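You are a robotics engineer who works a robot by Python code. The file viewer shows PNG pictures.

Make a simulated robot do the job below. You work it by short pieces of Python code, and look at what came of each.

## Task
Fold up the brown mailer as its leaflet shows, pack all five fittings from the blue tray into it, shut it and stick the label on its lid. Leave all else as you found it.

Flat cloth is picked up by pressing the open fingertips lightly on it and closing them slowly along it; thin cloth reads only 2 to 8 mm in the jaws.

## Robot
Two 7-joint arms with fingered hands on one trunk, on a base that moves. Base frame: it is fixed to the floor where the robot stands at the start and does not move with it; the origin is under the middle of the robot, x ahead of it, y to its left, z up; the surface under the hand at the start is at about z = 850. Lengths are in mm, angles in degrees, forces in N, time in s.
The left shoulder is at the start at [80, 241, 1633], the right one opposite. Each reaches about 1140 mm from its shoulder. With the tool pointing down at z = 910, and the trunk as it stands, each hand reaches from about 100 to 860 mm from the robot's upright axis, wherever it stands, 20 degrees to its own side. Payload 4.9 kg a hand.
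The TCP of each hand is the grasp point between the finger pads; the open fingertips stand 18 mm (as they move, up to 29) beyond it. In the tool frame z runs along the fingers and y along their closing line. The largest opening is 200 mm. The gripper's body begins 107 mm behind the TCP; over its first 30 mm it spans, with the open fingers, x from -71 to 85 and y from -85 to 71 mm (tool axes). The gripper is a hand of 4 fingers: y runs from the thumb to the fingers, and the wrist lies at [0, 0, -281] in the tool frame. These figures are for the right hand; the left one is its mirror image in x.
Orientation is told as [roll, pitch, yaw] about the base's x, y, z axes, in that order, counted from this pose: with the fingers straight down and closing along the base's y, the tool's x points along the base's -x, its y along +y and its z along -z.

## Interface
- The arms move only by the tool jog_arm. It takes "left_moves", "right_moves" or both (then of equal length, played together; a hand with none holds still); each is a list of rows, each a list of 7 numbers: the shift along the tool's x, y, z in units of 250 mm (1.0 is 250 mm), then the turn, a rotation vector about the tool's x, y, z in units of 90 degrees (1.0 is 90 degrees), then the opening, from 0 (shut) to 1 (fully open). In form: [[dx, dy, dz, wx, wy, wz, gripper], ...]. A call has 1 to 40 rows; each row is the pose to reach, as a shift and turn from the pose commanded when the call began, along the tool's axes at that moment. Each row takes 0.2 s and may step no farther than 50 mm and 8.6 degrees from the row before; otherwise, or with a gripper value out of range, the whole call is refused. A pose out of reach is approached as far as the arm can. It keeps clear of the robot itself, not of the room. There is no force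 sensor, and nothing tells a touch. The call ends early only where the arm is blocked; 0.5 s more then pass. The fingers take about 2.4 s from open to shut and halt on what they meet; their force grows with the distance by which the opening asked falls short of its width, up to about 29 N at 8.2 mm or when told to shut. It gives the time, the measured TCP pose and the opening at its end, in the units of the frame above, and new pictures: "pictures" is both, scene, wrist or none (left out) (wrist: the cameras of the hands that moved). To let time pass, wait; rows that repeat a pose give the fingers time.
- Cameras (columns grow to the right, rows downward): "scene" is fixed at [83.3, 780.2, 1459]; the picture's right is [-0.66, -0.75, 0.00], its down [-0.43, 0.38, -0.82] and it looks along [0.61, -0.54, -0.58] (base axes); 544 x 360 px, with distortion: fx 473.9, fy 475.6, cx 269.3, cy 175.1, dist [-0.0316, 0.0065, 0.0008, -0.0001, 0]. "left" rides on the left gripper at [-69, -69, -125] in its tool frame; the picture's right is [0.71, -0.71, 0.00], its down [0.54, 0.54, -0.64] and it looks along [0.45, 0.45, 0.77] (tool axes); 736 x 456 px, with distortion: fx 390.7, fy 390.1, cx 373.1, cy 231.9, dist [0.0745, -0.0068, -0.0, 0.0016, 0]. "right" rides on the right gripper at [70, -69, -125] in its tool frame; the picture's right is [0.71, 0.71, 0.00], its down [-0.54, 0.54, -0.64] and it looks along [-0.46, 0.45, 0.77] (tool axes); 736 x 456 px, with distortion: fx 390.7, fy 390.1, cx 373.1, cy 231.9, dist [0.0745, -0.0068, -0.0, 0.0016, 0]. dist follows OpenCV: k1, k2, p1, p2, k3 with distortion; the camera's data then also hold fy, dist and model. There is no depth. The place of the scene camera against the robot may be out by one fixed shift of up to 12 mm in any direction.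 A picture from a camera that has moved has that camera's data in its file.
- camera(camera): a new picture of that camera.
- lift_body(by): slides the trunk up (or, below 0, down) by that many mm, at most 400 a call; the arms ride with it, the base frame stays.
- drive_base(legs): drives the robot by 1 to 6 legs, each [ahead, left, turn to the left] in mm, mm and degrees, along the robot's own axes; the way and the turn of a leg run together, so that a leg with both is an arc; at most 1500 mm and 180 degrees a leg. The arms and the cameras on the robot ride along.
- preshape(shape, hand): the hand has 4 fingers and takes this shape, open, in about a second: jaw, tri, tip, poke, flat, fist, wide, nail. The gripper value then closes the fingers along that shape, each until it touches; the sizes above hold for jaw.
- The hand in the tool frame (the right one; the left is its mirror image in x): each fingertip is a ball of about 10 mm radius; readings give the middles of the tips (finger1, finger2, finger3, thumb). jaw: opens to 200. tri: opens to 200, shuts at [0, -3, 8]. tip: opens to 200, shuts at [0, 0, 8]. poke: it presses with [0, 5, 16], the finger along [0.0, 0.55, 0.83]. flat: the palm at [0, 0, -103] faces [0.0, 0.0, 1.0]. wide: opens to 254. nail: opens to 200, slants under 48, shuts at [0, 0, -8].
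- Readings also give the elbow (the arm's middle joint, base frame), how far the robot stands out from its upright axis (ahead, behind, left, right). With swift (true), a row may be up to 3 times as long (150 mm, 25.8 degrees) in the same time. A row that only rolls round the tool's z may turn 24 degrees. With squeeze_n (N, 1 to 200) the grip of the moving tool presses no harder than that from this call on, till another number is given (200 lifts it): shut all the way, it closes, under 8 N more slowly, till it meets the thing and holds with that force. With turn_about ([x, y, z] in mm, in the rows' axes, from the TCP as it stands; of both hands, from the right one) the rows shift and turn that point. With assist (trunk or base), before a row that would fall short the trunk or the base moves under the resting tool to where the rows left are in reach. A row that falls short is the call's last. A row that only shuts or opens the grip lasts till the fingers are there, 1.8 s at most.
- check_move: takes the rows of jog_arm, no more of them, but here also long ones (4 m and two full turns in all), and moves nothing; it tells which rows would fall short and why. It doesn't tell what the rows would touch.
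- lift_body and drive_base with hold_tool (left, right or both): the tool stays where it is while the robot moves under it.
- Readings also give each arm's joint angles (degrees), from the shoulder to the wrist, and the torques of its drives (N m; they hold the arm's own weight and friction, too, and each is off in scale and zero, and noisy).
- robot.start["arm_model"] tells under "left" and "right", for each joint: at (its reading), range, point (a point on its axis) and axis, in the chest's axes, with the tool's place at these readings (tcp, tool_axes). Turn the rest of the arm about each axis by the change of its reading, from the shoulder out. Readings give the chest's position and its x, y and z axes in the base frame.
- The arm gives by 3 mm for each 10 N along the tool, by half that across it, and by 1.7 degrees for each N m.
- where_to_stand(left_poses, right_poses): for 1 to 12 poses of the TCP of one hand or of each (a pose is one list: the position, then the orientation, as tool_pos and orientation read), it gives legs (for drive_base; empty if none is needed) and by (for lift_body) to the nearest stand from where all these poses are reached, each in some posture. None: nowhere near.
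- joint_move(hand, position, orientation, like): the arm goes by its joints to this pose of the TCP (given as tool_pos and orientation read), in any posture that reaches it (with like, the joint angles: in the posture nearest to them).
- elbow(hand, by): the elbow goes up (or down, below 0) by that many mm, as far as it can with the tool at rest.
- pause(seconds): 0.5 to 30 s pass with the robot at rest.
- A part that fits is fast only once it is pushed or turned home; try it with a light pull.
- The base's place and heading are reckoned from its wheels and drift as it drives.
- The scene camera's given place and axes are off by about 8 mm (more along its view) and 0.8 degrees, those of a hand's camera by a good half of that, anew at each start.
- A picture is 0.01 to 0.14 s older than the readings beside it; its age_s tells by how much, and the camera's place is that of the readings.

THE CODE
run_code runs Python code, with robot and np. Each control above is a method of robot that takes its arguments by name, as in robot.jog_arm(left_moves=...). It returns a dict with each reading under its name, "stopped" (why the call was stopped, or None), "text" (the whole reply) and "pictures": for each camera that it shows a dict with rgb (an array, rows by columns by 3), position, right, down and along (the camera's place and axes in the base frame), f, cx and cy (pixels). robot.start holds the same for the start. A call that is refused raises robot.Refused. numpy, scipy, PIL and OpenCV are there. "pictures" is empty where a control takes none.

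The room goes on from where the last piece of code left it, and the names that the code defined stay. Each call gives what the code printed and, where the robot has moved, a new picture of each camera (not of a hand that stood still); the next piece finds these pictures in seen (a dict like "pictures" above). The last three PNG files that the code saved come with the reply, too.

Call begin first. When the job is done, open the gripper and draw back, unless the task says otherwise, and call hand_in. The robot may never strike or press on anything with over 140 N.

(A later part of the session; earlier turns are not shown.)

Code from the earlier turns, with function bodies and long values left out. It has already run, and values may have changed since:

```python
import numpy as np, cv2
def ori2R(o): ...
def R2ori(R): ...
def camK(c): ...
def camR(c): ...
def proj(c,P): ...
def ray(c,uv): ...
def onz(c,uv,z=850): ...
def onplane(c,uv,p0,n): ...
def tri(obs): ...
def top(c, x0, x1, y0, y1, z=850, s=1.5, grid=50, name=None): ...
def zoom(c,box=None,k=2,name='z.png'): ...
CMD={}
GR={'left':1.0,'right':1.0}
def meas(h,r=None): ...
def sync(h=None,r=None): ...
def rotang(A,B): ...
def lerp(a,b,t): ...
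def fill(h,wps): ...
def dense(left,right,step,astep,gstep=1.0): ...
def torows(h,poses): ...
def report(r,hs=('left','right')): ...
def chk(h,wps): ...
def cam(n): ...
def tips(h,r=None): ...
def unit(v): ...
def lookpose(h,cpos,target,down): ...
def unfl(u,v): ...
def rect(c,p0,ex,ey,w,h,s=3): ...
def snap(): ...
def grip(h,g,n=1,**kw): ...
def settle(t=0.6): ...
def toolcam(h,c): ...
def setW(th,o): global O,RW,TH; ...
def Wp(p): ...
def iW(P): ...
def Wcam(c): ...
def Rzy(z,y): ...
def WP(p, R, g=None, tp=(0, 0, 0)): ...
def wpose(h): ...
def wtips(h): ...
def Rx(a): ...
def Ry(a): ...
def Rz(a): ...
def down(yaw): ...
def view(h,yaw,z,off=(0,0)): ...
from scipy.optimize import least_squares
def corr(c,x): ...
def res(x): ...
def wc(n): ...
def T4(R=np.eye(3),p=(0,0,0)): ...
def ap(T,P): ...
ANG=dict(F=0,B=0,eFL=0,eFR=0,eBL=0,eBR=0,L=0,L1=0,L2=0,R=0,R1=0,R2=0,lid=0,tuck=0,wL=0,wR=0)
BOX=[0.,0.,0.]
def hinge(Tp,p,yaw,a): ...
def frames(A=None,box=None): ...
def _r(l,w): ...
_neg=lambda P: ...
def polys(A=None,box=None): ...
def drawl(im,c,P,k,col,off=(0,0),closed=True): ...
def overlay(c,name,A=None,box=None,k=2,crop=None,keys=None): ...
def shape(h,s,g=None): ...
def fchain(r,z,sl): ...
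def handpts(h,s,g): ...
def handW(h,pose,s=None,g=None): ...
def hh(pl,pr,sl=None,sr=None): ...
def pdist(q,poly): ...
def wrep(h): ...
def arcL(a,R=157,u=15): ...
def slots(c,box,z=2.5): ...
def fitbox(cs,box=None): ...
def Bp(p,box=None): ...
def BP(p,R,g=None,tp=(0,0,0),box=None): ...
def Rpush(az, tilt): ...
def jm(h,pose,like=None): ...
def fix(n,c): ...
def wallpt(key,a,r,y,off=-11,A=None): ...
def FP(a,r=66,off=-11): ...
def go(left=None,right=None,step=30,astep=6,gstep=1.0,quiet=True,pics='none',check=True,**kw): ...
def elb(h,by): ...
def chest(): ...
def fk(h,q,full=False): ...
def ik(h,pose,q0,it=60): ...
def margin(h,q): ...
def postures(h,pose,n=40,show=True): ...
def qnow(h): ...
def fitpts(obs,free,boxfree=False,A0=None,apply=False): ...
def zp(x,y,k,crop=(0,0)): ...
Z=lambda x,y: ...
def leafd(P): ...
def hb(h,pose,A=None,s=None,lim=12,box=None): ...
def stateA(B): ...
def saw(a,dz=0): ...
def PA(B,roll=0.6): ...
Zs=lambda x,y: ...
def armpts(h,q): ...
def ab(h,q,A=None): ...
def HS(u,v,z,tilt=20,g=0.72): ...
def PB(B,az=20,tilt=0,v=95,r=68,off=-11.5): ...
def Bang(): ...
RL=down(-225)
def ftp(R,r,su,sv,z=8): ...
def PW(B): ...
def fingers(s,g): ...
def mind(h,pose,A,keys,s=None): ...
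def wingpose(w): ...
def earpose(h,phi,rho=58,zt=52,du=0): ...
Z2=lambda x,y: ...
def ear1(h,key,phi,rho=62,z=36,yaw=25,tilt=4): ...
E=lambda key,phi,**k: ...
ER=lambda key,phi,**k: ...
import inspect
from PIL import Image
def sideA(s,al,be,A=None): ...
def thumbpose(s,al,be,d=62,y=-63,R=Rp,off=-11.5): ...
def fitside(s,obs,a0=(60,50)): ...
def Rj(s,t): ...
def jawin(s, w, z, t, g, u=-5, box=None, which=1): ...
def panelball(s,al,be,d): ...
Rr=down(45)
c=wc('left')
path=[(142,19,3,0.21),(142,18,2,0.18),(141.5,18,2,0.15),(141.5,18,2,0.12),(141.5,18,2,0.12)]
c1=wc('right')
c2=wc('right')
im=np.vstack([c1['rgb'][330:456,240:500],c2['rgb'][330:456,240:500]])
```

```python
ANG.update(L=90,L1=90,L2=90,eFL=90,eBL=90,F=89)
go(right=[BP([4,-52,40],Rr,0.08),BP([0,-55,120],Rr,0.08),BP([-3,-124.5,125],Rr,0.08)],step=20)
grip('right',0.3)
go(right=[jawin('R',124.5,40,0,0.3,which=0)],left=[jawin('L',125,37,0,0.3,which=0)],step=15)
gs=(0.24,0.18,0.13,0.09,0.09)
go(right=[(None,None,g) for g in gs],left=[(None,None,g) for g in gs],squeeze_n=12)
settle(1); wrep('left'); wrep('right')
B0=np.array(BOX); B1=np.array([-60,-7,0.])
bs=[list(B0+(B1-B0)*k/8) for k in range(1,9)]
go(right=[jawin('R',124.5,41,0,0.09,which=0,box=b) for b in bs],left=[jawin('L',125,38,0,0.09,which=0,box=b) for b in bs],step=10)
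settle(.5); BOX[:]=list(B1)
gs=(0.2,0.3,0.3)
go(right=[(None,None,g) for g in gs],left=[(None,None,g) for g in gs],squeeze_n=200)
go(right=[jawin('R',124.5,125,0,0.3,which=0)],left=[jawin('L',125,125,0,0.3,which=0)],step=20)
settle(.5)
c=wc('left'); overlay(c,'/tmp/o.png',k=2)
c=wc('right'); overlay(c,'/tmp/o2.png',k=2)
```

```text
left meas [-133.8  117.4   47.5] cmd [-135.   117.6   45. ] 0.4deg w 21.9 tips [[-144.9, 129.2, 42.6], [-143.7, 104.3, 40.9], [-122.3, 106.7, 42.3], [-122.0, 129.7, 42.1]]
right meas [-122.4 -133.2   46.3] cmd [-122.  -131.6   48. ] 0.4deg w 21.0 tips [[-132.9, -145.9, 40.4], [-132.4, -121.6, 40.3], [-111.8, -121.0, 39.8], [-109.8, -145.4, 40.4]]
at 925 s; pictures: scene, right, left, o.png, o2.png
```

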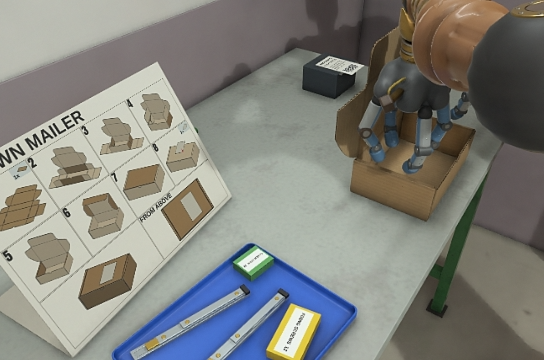

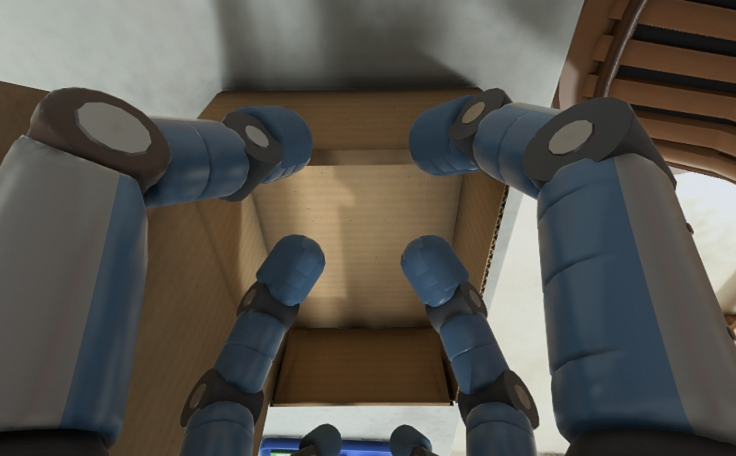

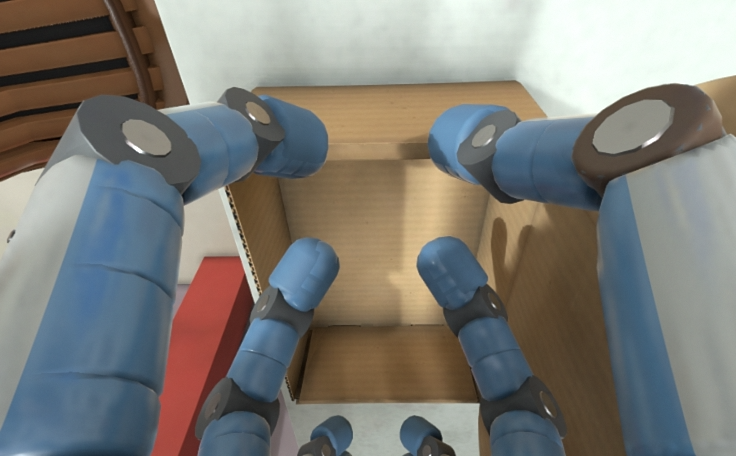

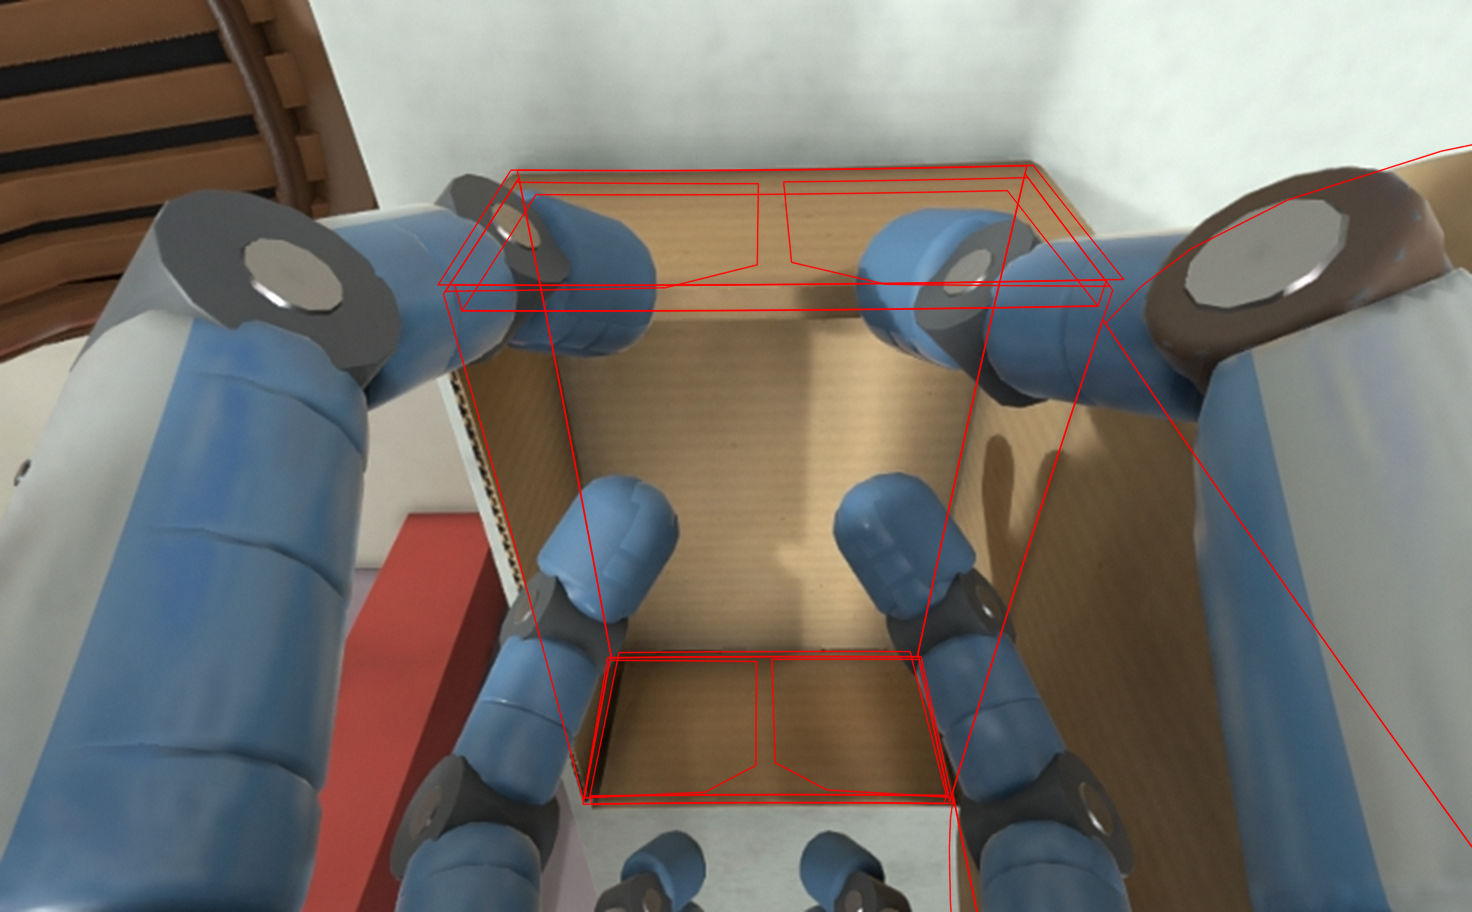

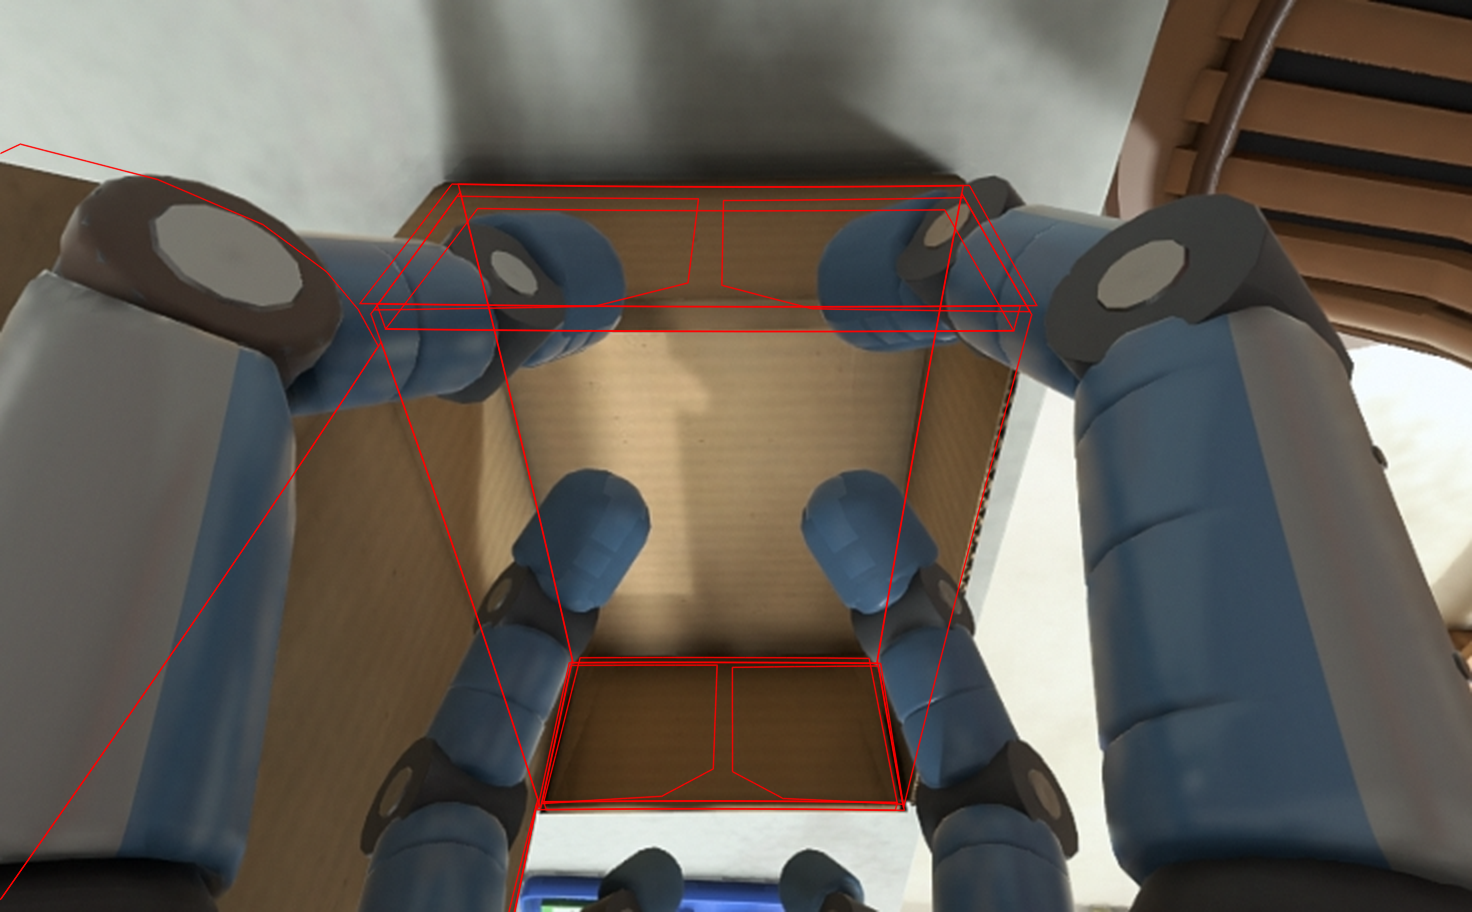

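```python
go(right=[BP([-10,-200,150],Rr,0.3),BP([-10,-340,200],Rr,0.3)],left=[BP([-10,200,150],RL,0.3),BP([-10,340,200],RL,0.3)])
grip('right',1.0)
q=WP([-30,560,190],Rx(20)@RL,1.0)
print(hb('left',q,None,'jaw'))
go(left=[q]); settle(1)
cA=wc('left'); Image.fromarray(cA['rgb']).resize((1472,912),Image.LANCZOS).save('/tmp/o.png')
top(cA,-170,150,350,760,z=10,s=3,grid=50,name='/tmp/t.png')
```

```text
[]
at 933 s; pictures: scene, right, left, o.png, t.png
```

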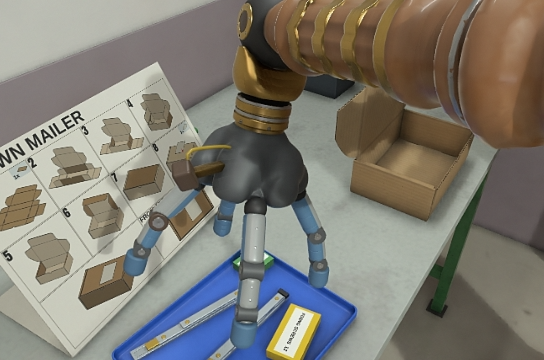

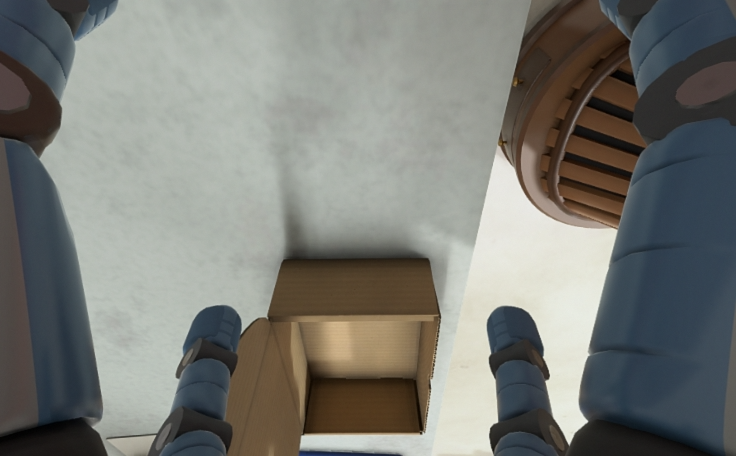

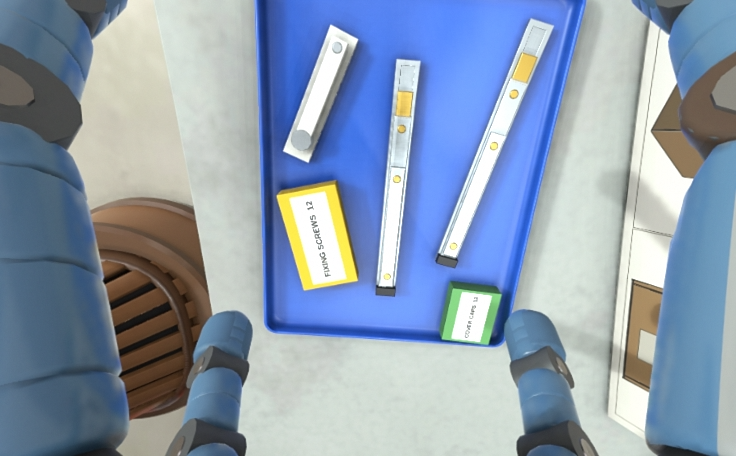

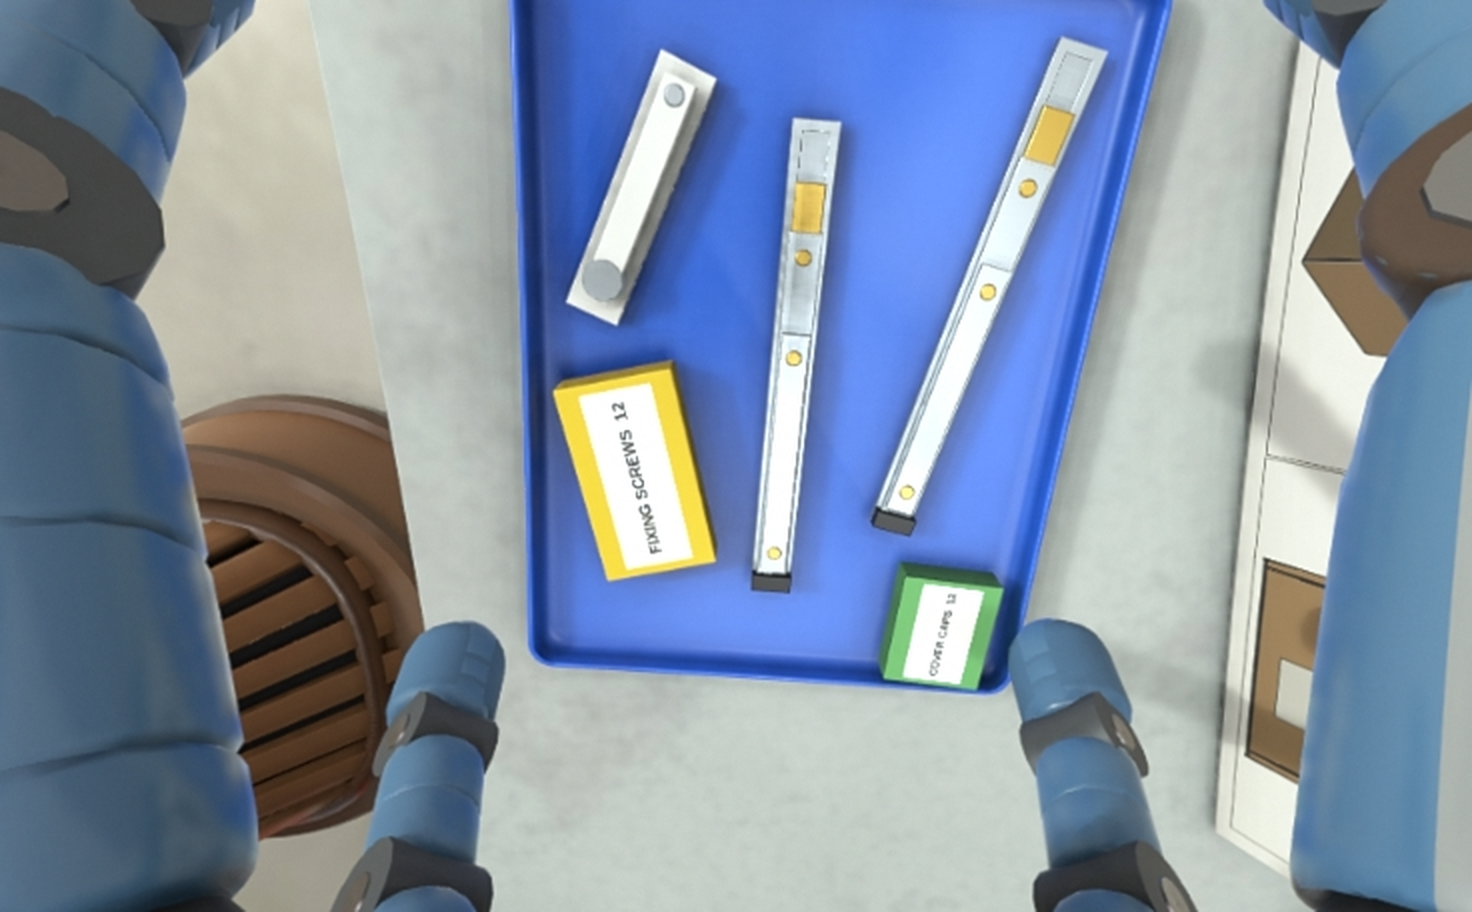

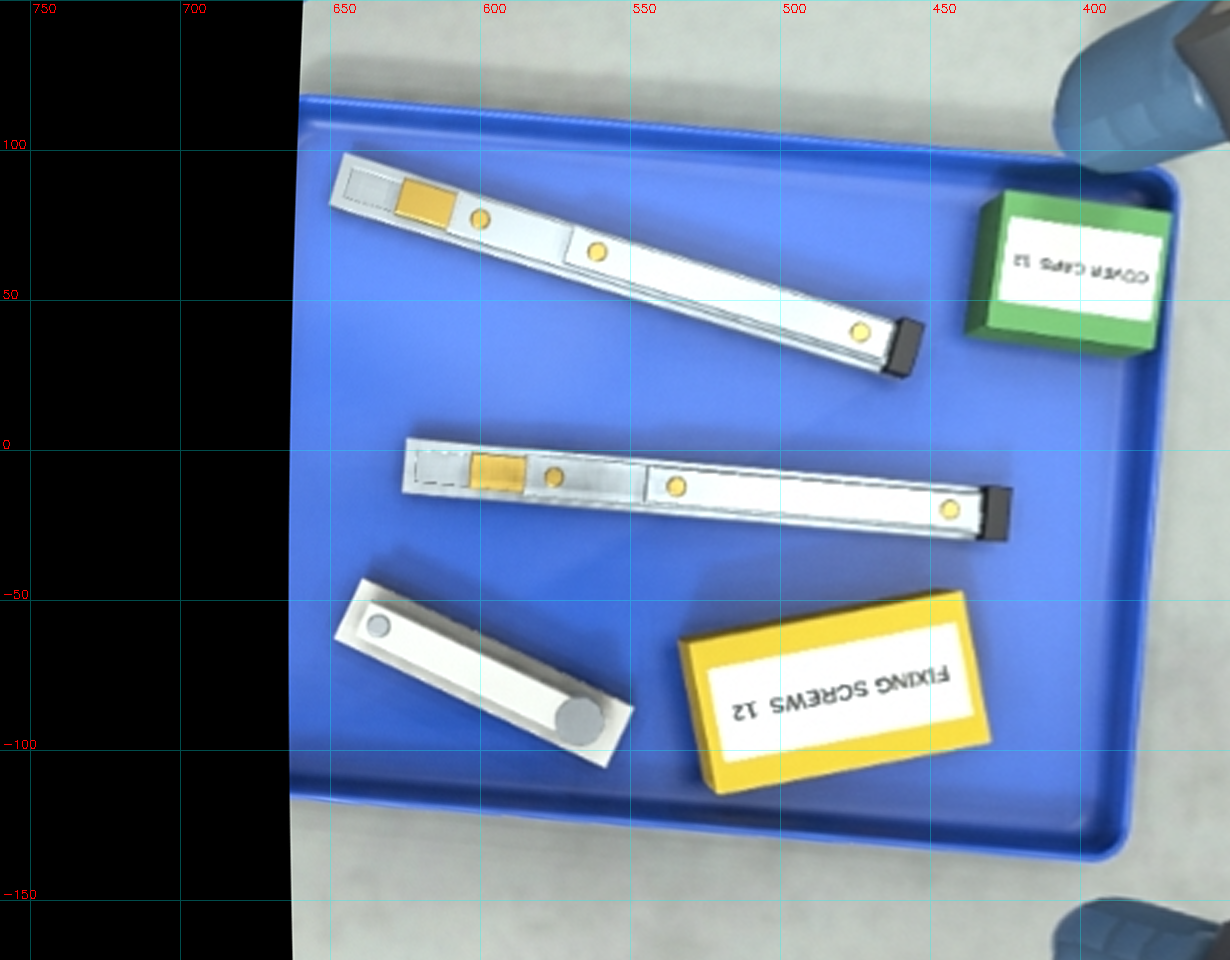

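```python
q=WP([-80,690,150],Rz(15)@Rx(3)@RL,1.0)
print(hb('left',q,None,'jaw'))
go(left=[q]); settle(1)
cB=wc('left'); Image.fromarray(cB['rgb']).resize((1472,912),Image.LANCZOS).save('/tmp/o.png')
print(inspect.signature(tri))
```

```text
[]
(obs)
at 936 s; pictures: scene, left, o.png
```

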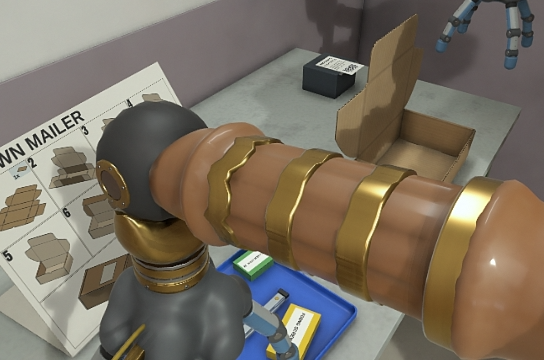

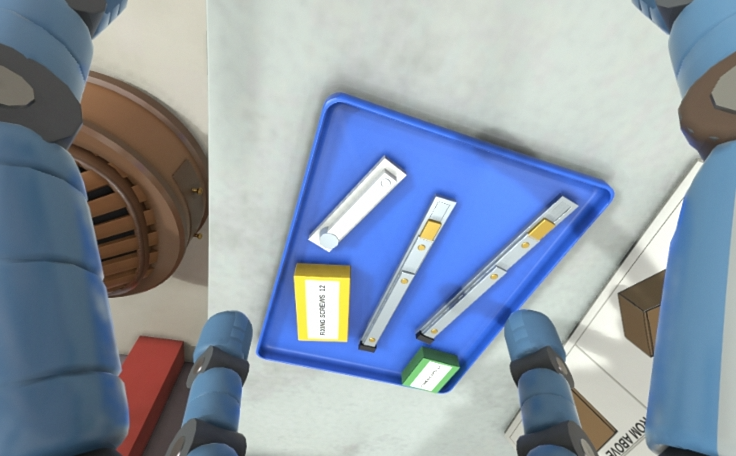

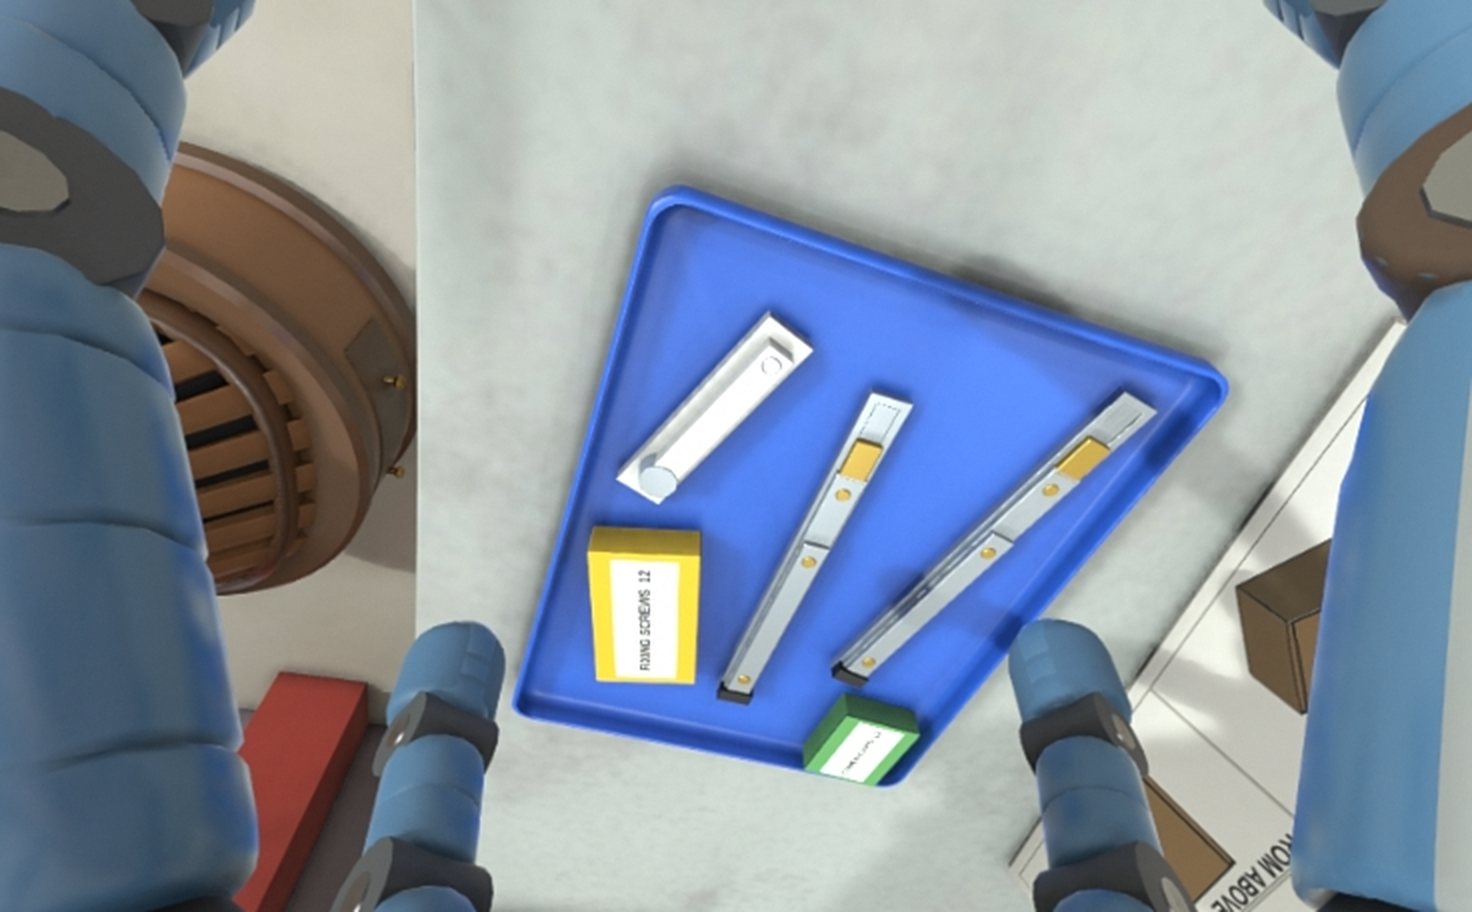

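```python
def t2(a,b,ca=None,cb=None):
    return tri([(ca or cA,np.array(a)/2-0.25),(cb or cB,np.array(b)/2-0.25)])
pts={'Y tl':((555,391),(588,551)),'Y tr':((674,368),(701,557)),'Y br':((717,560),(695,683)),'Y bl':((609,580),(597,680)),
'G tl':((905,575),(859,719)),'G tr':((1004,587),(919,735)),'G br':((978,688),(877,786)),'G bl':((885,679),(817,772)),
'S tl':((661,50),(771,313)),'S tr':((717,79),(814,349)),'S br':((618,324),(657,503)),'S bl':((566,301),(616,479)),'S knob':((603,280),(657,482)),'S riv':((674,95),(771,365)),
'B r1':((803,257),(843,494)),'B r2':((794,358),(809,562)),'B r3':((774,553),(744,679)),'B tl':((792,118),(872,394)),'B tr':((842,121),(913,405)),'B end':((771,591),(733,702)),
'A r1':((1028,188),(1050,490)),'A r2':((988,292),(988,553)),'A r3':((907,492),(868,662)),'A tl':((1060,38),(1122,392)),'A tr':((1109,51),(1157,412)),'A end':((892,532),(845,683))}
PT={}
for k,(a,b) in pts.items():
    r=t2(a,b); PT[k]=np.array(r[0] if isinstance(r,tuple) else r); print(k,np.round(r[0],1) if isinstance(r,tuple) else np.round(r,1), np.round(r[1],1) if isinstance(r,tuple) else '')
```

```text
Y tl [-111.8  522.9   18.3] [0.3 0.3]
Y tr [-62.1 532.6  19.2] [0.5 0.5]
Y br [-45.7 444.2  18.2] [0.1 0.1]
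Y bl [-95.  434.4  18.1] [0. 0.]
G tl [ 41.4 439.4  21.6] [3.2 3.2]
G tr [ 84.5 428.8  16.1] [0.5 0.5]
G br [ 78.8 374.2  15.1] [0.7 0.7]
G bl [ 35.9 383.3  19.1] [3.4 3.4]
S tl [-62.7 649.1   6.1] [0.3 0.3]
S tr [-42.4 639.4   7.4] [0.1 0.1]
S br [-86.1 548.6   7. ] [0.6 0.6]
S bl [-106.2  558.4    8.4] [0.2 0.2]
S knob [-89.1 567.7  16.6] [0.4 0.4]
S riv [-58.1 633.3  16.2] [0.2 0.2]
B r1 [ -9.  575.6   9.7] [0.1 0.1]
B r2 [-12.  535.1  12.2] [0.1 0.1]
B r3 [-19.6 443.7  10.5] [0.1 0.1]
B tl [-14.1 626.2   8.2] [0.1 0.1]
B tr [  4.6 624.8   7. ] [0.4 0.4]
B end [-20.9 424.5  11.2] [0.2 0.2]
A r1 [ 77.  599.9   9.5] [0.4 0.4]
A r2 [ 65.4 561.2  12.3] [0.3 0.3]
A r3 [ 39.2 473.8  11. ] [0.2 0.2]
A tl [ 82.6 650.3   6.3] [0.4 0.4]
A tr [100.4 645.5   7.1] [0.5 0.5]
A end [ 33.7 453.8  10.3] [0.3 0.3]
at 936 s; pictures: none, as the robot has not moved
```

```python
go(left=[WP([-40,540,220],RL,1.0)])
shape('left','tri',1.0)
for g in (1.0,0.55,0.3,0.12):
    grip('left',g); r=robot.pause(seconds=1.0); print(g,r['left_gripper_width'],r['left_fingertips'])
    if g==0.3: c=wc('left'); Image.fromarray(c['rgb']).save('/tmp/o.png')
im=np.hstack([cA['rgb'][260:360,420:520],cB['rgb'][320:420,380:480]])
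Image.fromarray(im).resize((1600,800),Image.LANCZOS).save('/tmp/o2.png')
```

```text
1.0 199.3 [[-109.8, -0.8, 8.4], [-0.1, 110.2, 8.4], [109.3, 0.1, 8.1], [0.5, -109.3, 9.1]]
0.55 109.9 [[-64.6, 0.3, 8.8], [0.0, 64.0, 8.2], [64.8, -0.1, 8.3], [-0.7, -64.8, 7.4]]
0.3 59.3 [[-41.0, -0.1, 7.9], [-0.1, 39.3, 6.8], [40.0, -0.4, 8.4], [0.4, -39.8, 8.3]]
0.12 24.1 [[-20.9, 0.5, 8.2], [-0.3, 21.2, 8.4], [21.0, 0.1, 8.1], [-0.2, -22.0, 8.3]]
at 949 s; pictures: scene, left, o.png, o2.png
```

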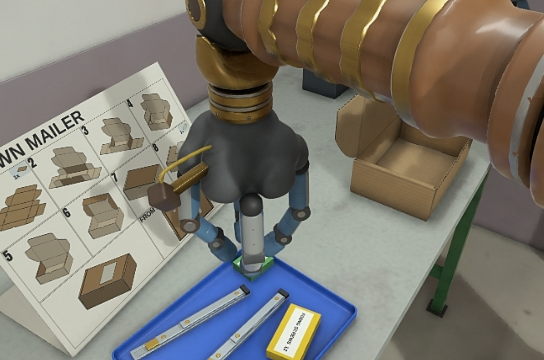

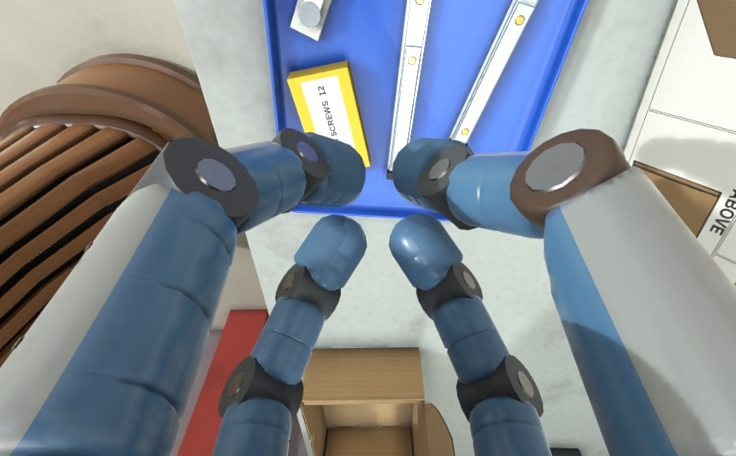

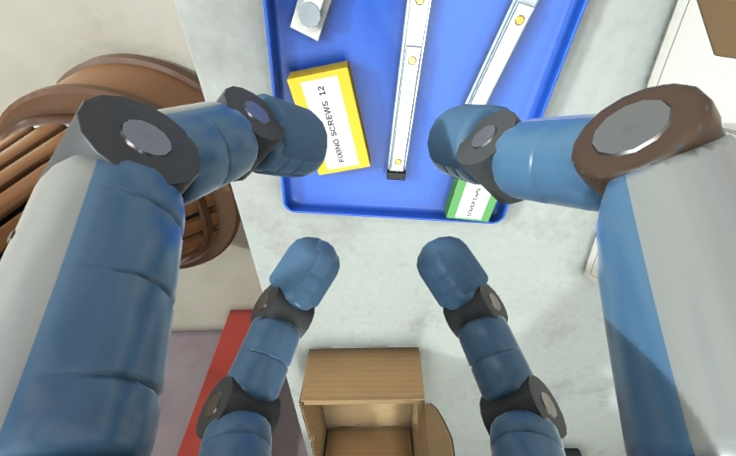

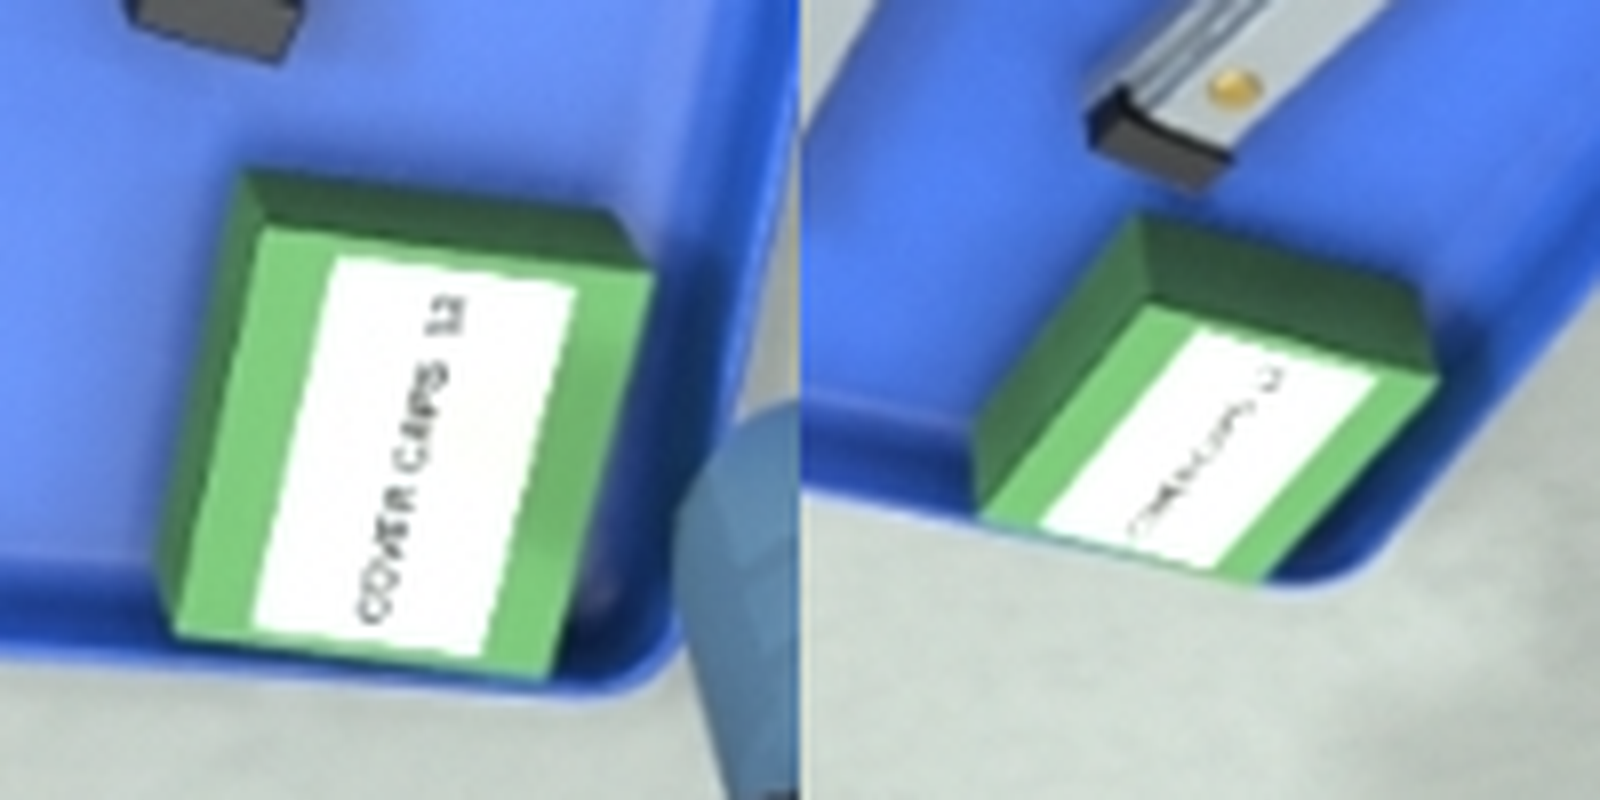

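```python
shape('left','jaw',0.3)
for k,a,b in [('G tl',(453.1,288.1),(423.5,357.9)),('G tr',(501.9,294),(460,367.3)),('G br',(488.8,344.8),(437.5,393.4)),('G bl',(441.9,339.1),(402.8,384.8)),('G b',(450,281.3),(421.9,346.5))]:
    r=tri([(cA,np.array(a)-.5),(cB,np.array(b)-.5)]); PT[k]=r[0]; print(k,r[0].round(1),np.round(r[1],1))
print('Yb',t2((560,380),(594,527)))
# place poses: tilt t (top toward robot)
def place(u,v,z,t,g,yaw=0): return BP([u,v,z],Ry(-t)@Rz(yaw)@RL,g,(0,0,8))
print((Ry(-20)@RL)[:,2])
for u,t in [(66,30),(66,35),(60,25),(60,30),(45,18),(40,15),(22,8),(20,12),(0,0),(-20,0)]:
    z=13+19*np.sin(np.radians(t))+1
    print(u,t,[x for x in hb('left',place(u,0,z,t,0.22),None,'jaw') if not x.startswith(('floor','table'))])
for u,v,g in [(-3,-40,0.44),(-3,-45,0.44),(-10,50,0.38),(-10,55,0.38)]:
    print(u,v,[x for x in hb('left',place(u,v,14,0,g),None,'jaw') if not x.startswith(('floor','table'))])
```

```text
G tl [ 40.2 434.4  15.6] [0.1 0.1]
G tr [ 85.  428.   14.9] [0.1 0.1]
G br [ 78.2 373.2  14.7] [0.2 0.2]
G bl [ 33.2 379.6  14.9] [0.4 0.4]
G b [ 40.4 433.6   0.2] [0. 0.]
Yb (array([-112.1 ,  524.38,    4.06]), [0.38798338200862625, 0.3879833820086698])
[ 0.34  0.   -0.94]
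66 30 ['B:f3.1 -12', 'B:f4.1 -12', 'lid:f3.1 -11', 'lid:f4.1 -11']
66 35 ['B:f3.2 -11', 'B:f4.2 -11', 'lid:f3.1 -6', 'lid:f4.1 -6']
60 25 ['B:f3.2 -11', 'B:f4.2 -11', 'lid:f3.0 -12', 'lid:f4.0 -12', 'lid:body 9']
60 30 ['B:f3.2 -10', 'B:f4.2 -10', 'lid:f3.1 -5', 'lid:f4.1 -5']
45 18 ['B:f3.1 -3', 'B:f4.1 -3', 'lid:f3.0 -5', 'lid:f4.0 -5', 'lid:body 7']
40 15 ['B:f3.1 -2', 'B:f4.1 -2', 'lid:f3.0 -4', 'lid:f4.0 -4', 'lid:body 4']
22 8 ['B:f3.0 6', 'B:f4.0 6', 'lid:f3.0 6', 'lid:f4.0 6', 'lid:body 5']
20 12 []
0 0 ['lid:body 8']
-20 0 ['F:f1.0 0', 'F:f2.0 0']
-3 -40 ['F:f1.0 8', 'F:f2.0 8', 'R1:f2.0 9', 'R1:f3.0 9', 'R2:f2.0 9', 'R2:f3.0 9', 'lid:body 11']
-3 -45 ['F:f1.0 8', 'F:f2.0 8', 'eFR:f2.0 9', 'eBR:f3.0 9', 'R:f2.0 11', 'R:f3.0 11', 'R1:f2.0 4', 'R1:f3.0 4', 'R2:f2.0 4', 'R2:f3.0 4', 'lid:body 11']
-10 50 ['F:f1.0 3', 'F:f2.0 3', 'eFL:f1.0 6', 'eBL:f4.0 6', 'L:f1.0 9', 'L:f4.0 9', 'L1:f1.0 2', 'L1:f4.0 2', 'L2:f1.0 2', 'L2:f4.0 2']
-10 55 ['F:f1.0 3', 'F:f2.0 3', 'eFL:f1.0 1', 'eBL:f4.0 1', 'L:f1.0 4', 'L:f4.0 4', 'L1:f1.0 -3', 'L1:f4.0 -3', 'L2:f1.0 -3', 'L2:f4.0 -3']
at 954 s; pictures: scene, left
```

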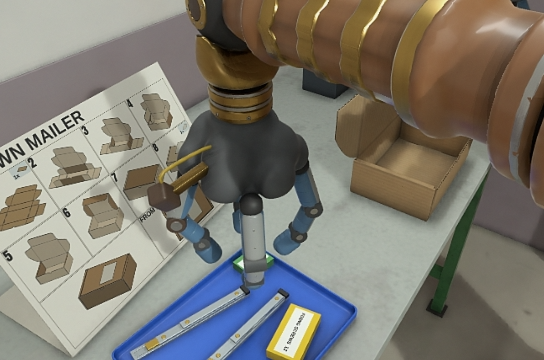

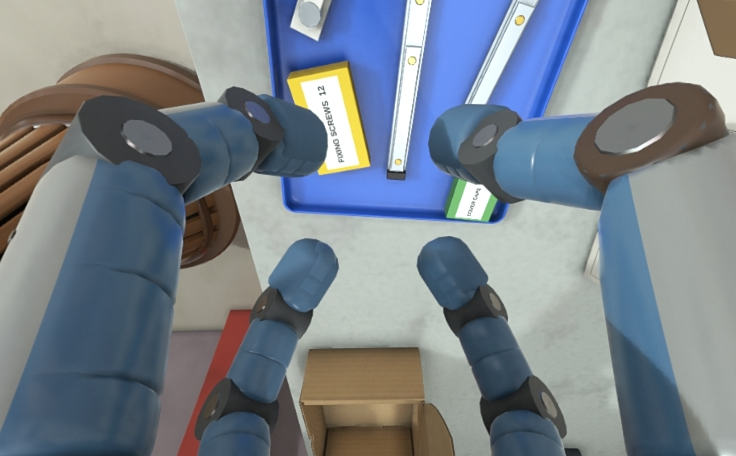

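```python
def pickpose(u,v,z,yaw,g): return WP([u,v,z],Rz(yaw)@RL,g)
q=pickpose(-13.6,518,50,-4.6,0.25)
go(left=[pickpose(-13.6,518,120,-4.6,0.25),q]); settle(.7); wrep('left')
c=wc('left'); top(c,-130,110,420,660,z=10,s=4,grid=20,name='/tmp/t.png')
```

```text
left meas [-14.8 516.7  50.1] cmd [-13.6 518.   50. ] 0.3deg w 50.5 tips [[-36.5, 541.9, 42.3], [-40.8, 494.5, 41.8], [7.0, 490.4, 42.1], [11.2, 539.7, 42.1]]
at 957 s; pictures: scene, left, t.png
```

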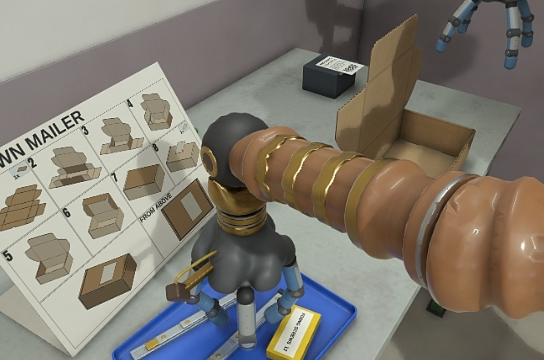

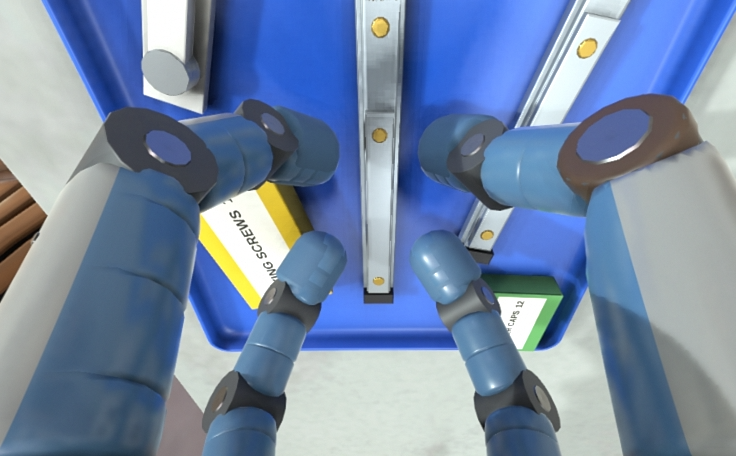

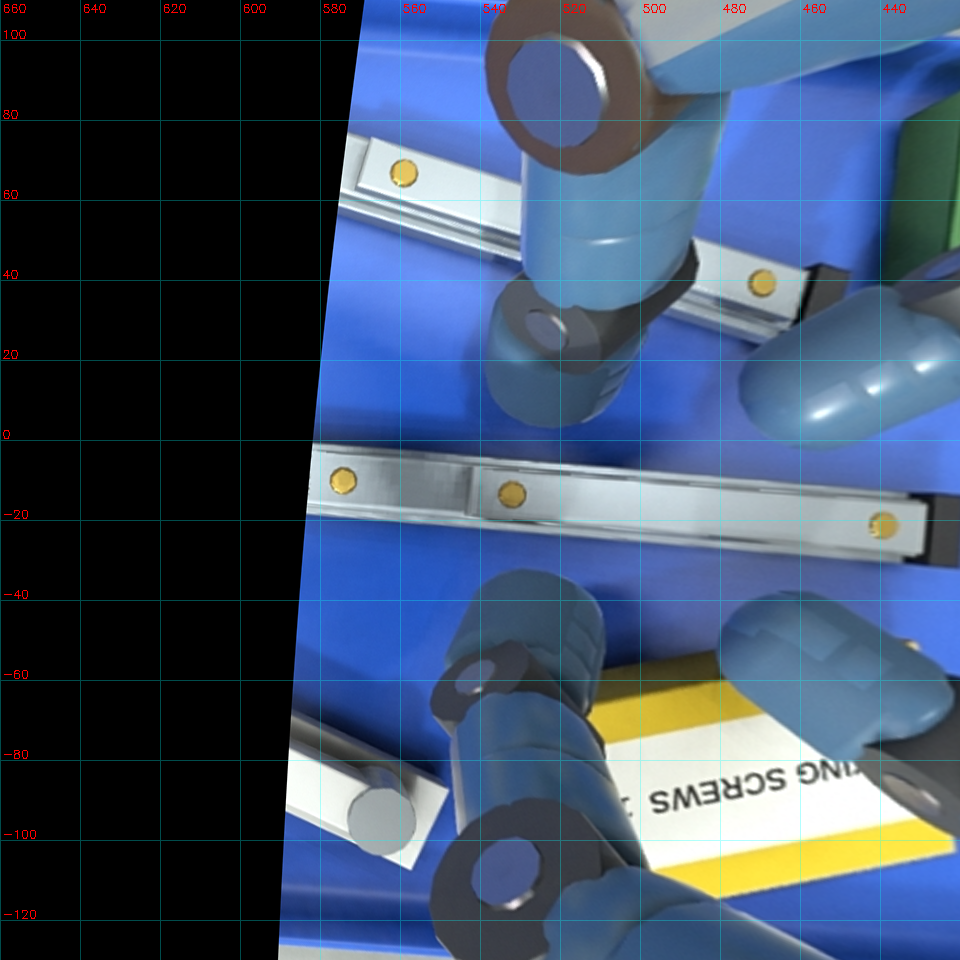

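```python
go(left=[pickpose(-13.6,518,21.0,-4.6,0.25)],step=8); settle(.5); wrep('left')
go(left=[(None,None,g) for g in (0.2,0.15,0.10,0.06,0.06)],squeeze_n=12); settle(.7); wrep('left')
go(left=[pickpose(-13.6,518,50,-4.6,0.06)],step=6); settle(.7); wrep('left')
```

```text
left meas [-13.1 517.1  23.9] cmd [-13.6 518.   21. ] 0.2deg w 51.2 tips [[-34.8, 542.3, 16.0], [-38.7, 494.5, 15.7], [8.8, 490.9, 16.0], [12.9, 540.1, 15.8]]
left meas [-14.5 517.4  24.8] cmd [-13.6 518.   21. ] 0.5deg w 21.2 tips [[-28.4, 529.7, 17.3], [-30.2, 508.9, 17.7], [-0.7, 506.8, 18.8], [-1.9, 529.1, 18.1]]
left meas [-15.8 517.4  50.6] cmd [-13.6 518.   50. ] 0.3deg w 21.2 tips [[-30.8, 526.9, 44.9], [-30.5, 510.4, 44.6], [-1.9, 509.3, 46.3], [-3.7, 527.7, 45.0]]
at 963 s; pictures: scene, left
```

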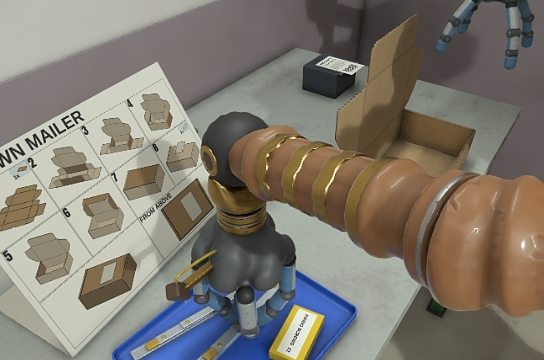

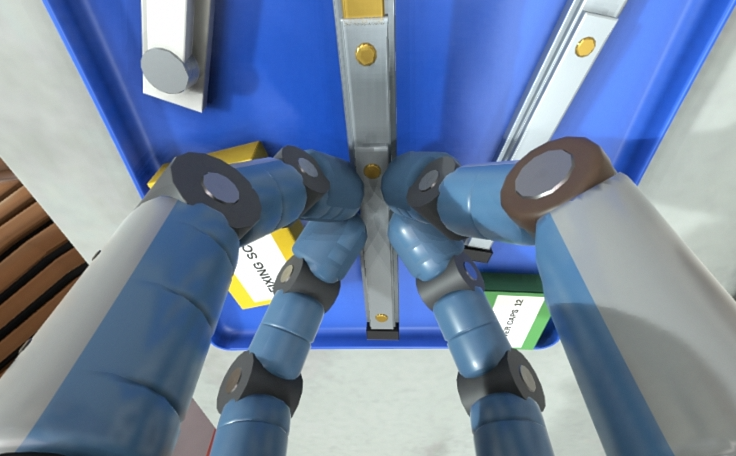

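```python
def rivpose(c,pix):
    o=np.array(c['position']); D=[np.ravel(ray(c,np.array(p,float))) for p in pix]; D=[d/np.linalg.norm(d) for d in D]
    def f(x):
        P=[o+d*t for d,t in zip(D,x)]
        return np.r_[np.linalg.norm(P[0]-P[1])-40.6,np.linalg.norm(P[2]-P[1])-91.7,(P[1]-(P[0]+(P[2]-P[0])*40.6/132.3)-[0,0,2.2])]
    r=least_squares(f,[150,160,220]); P=np.array([o+d*t for d,t in zip(D,r.x)]); print(P.round(1),r.fun.round(1)); return P
c=wc('left'); P=rivpose(c,[(365,53),(372,171),(381,317)])
```

```text
[[-14.  575.   43.6]
 [-15.5 534.4  44.8]
 [-19.  442.9  40.5]] [-0.  0.  0. -0. -0.]
at 963 s; pictures: none, as the robot has not moved
```

```python
Cq=[pickpose(-30,510,130,-4.6,0.06),pickpose(-65,300,135,-3,0.06),place(-5,-7,125,0,0.06,-2.4)]
for q in Cq: print(hb('left',q,None,'jaw'))
go(left=Cq,step=20); settle(.7)
c=wc('left'); overlay(c,'/tmp/o.png',k=2)
Pl=[place(10,-7,80,10,0.06,-2.4),place(30,-7,45,18,0.06,-2.4),place(38,-7,19,21,0.06,-2.4)]
for q in Pl: print(hb('left',(q[0],q[1],0.2),None,'jaw'))
print(chk('left',Pl)['text'][:40])
```

```text
[]
[]
['tuck:body 11']
[]
['lid:f4.0 8']
['floor:f1.2 -1', 'floor:f2.2 -2', 'B:f3.1 9', 'B:f4.1 6', 'lid:f3.0 8', 'lid:f4.0 4', 'table:f2.2 1']
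every row is in reach
left fingertips at the last pose, as now bent (base frame): [[525.0, 1.0, 867.0], [530.0, -16.0, 867.0], [555.0, -8.0, 878.0], [550.0, 8.0, 877.0]]
every row is in reach
left fingertips at
at 971 s; pictures: scene, left, o.png
```

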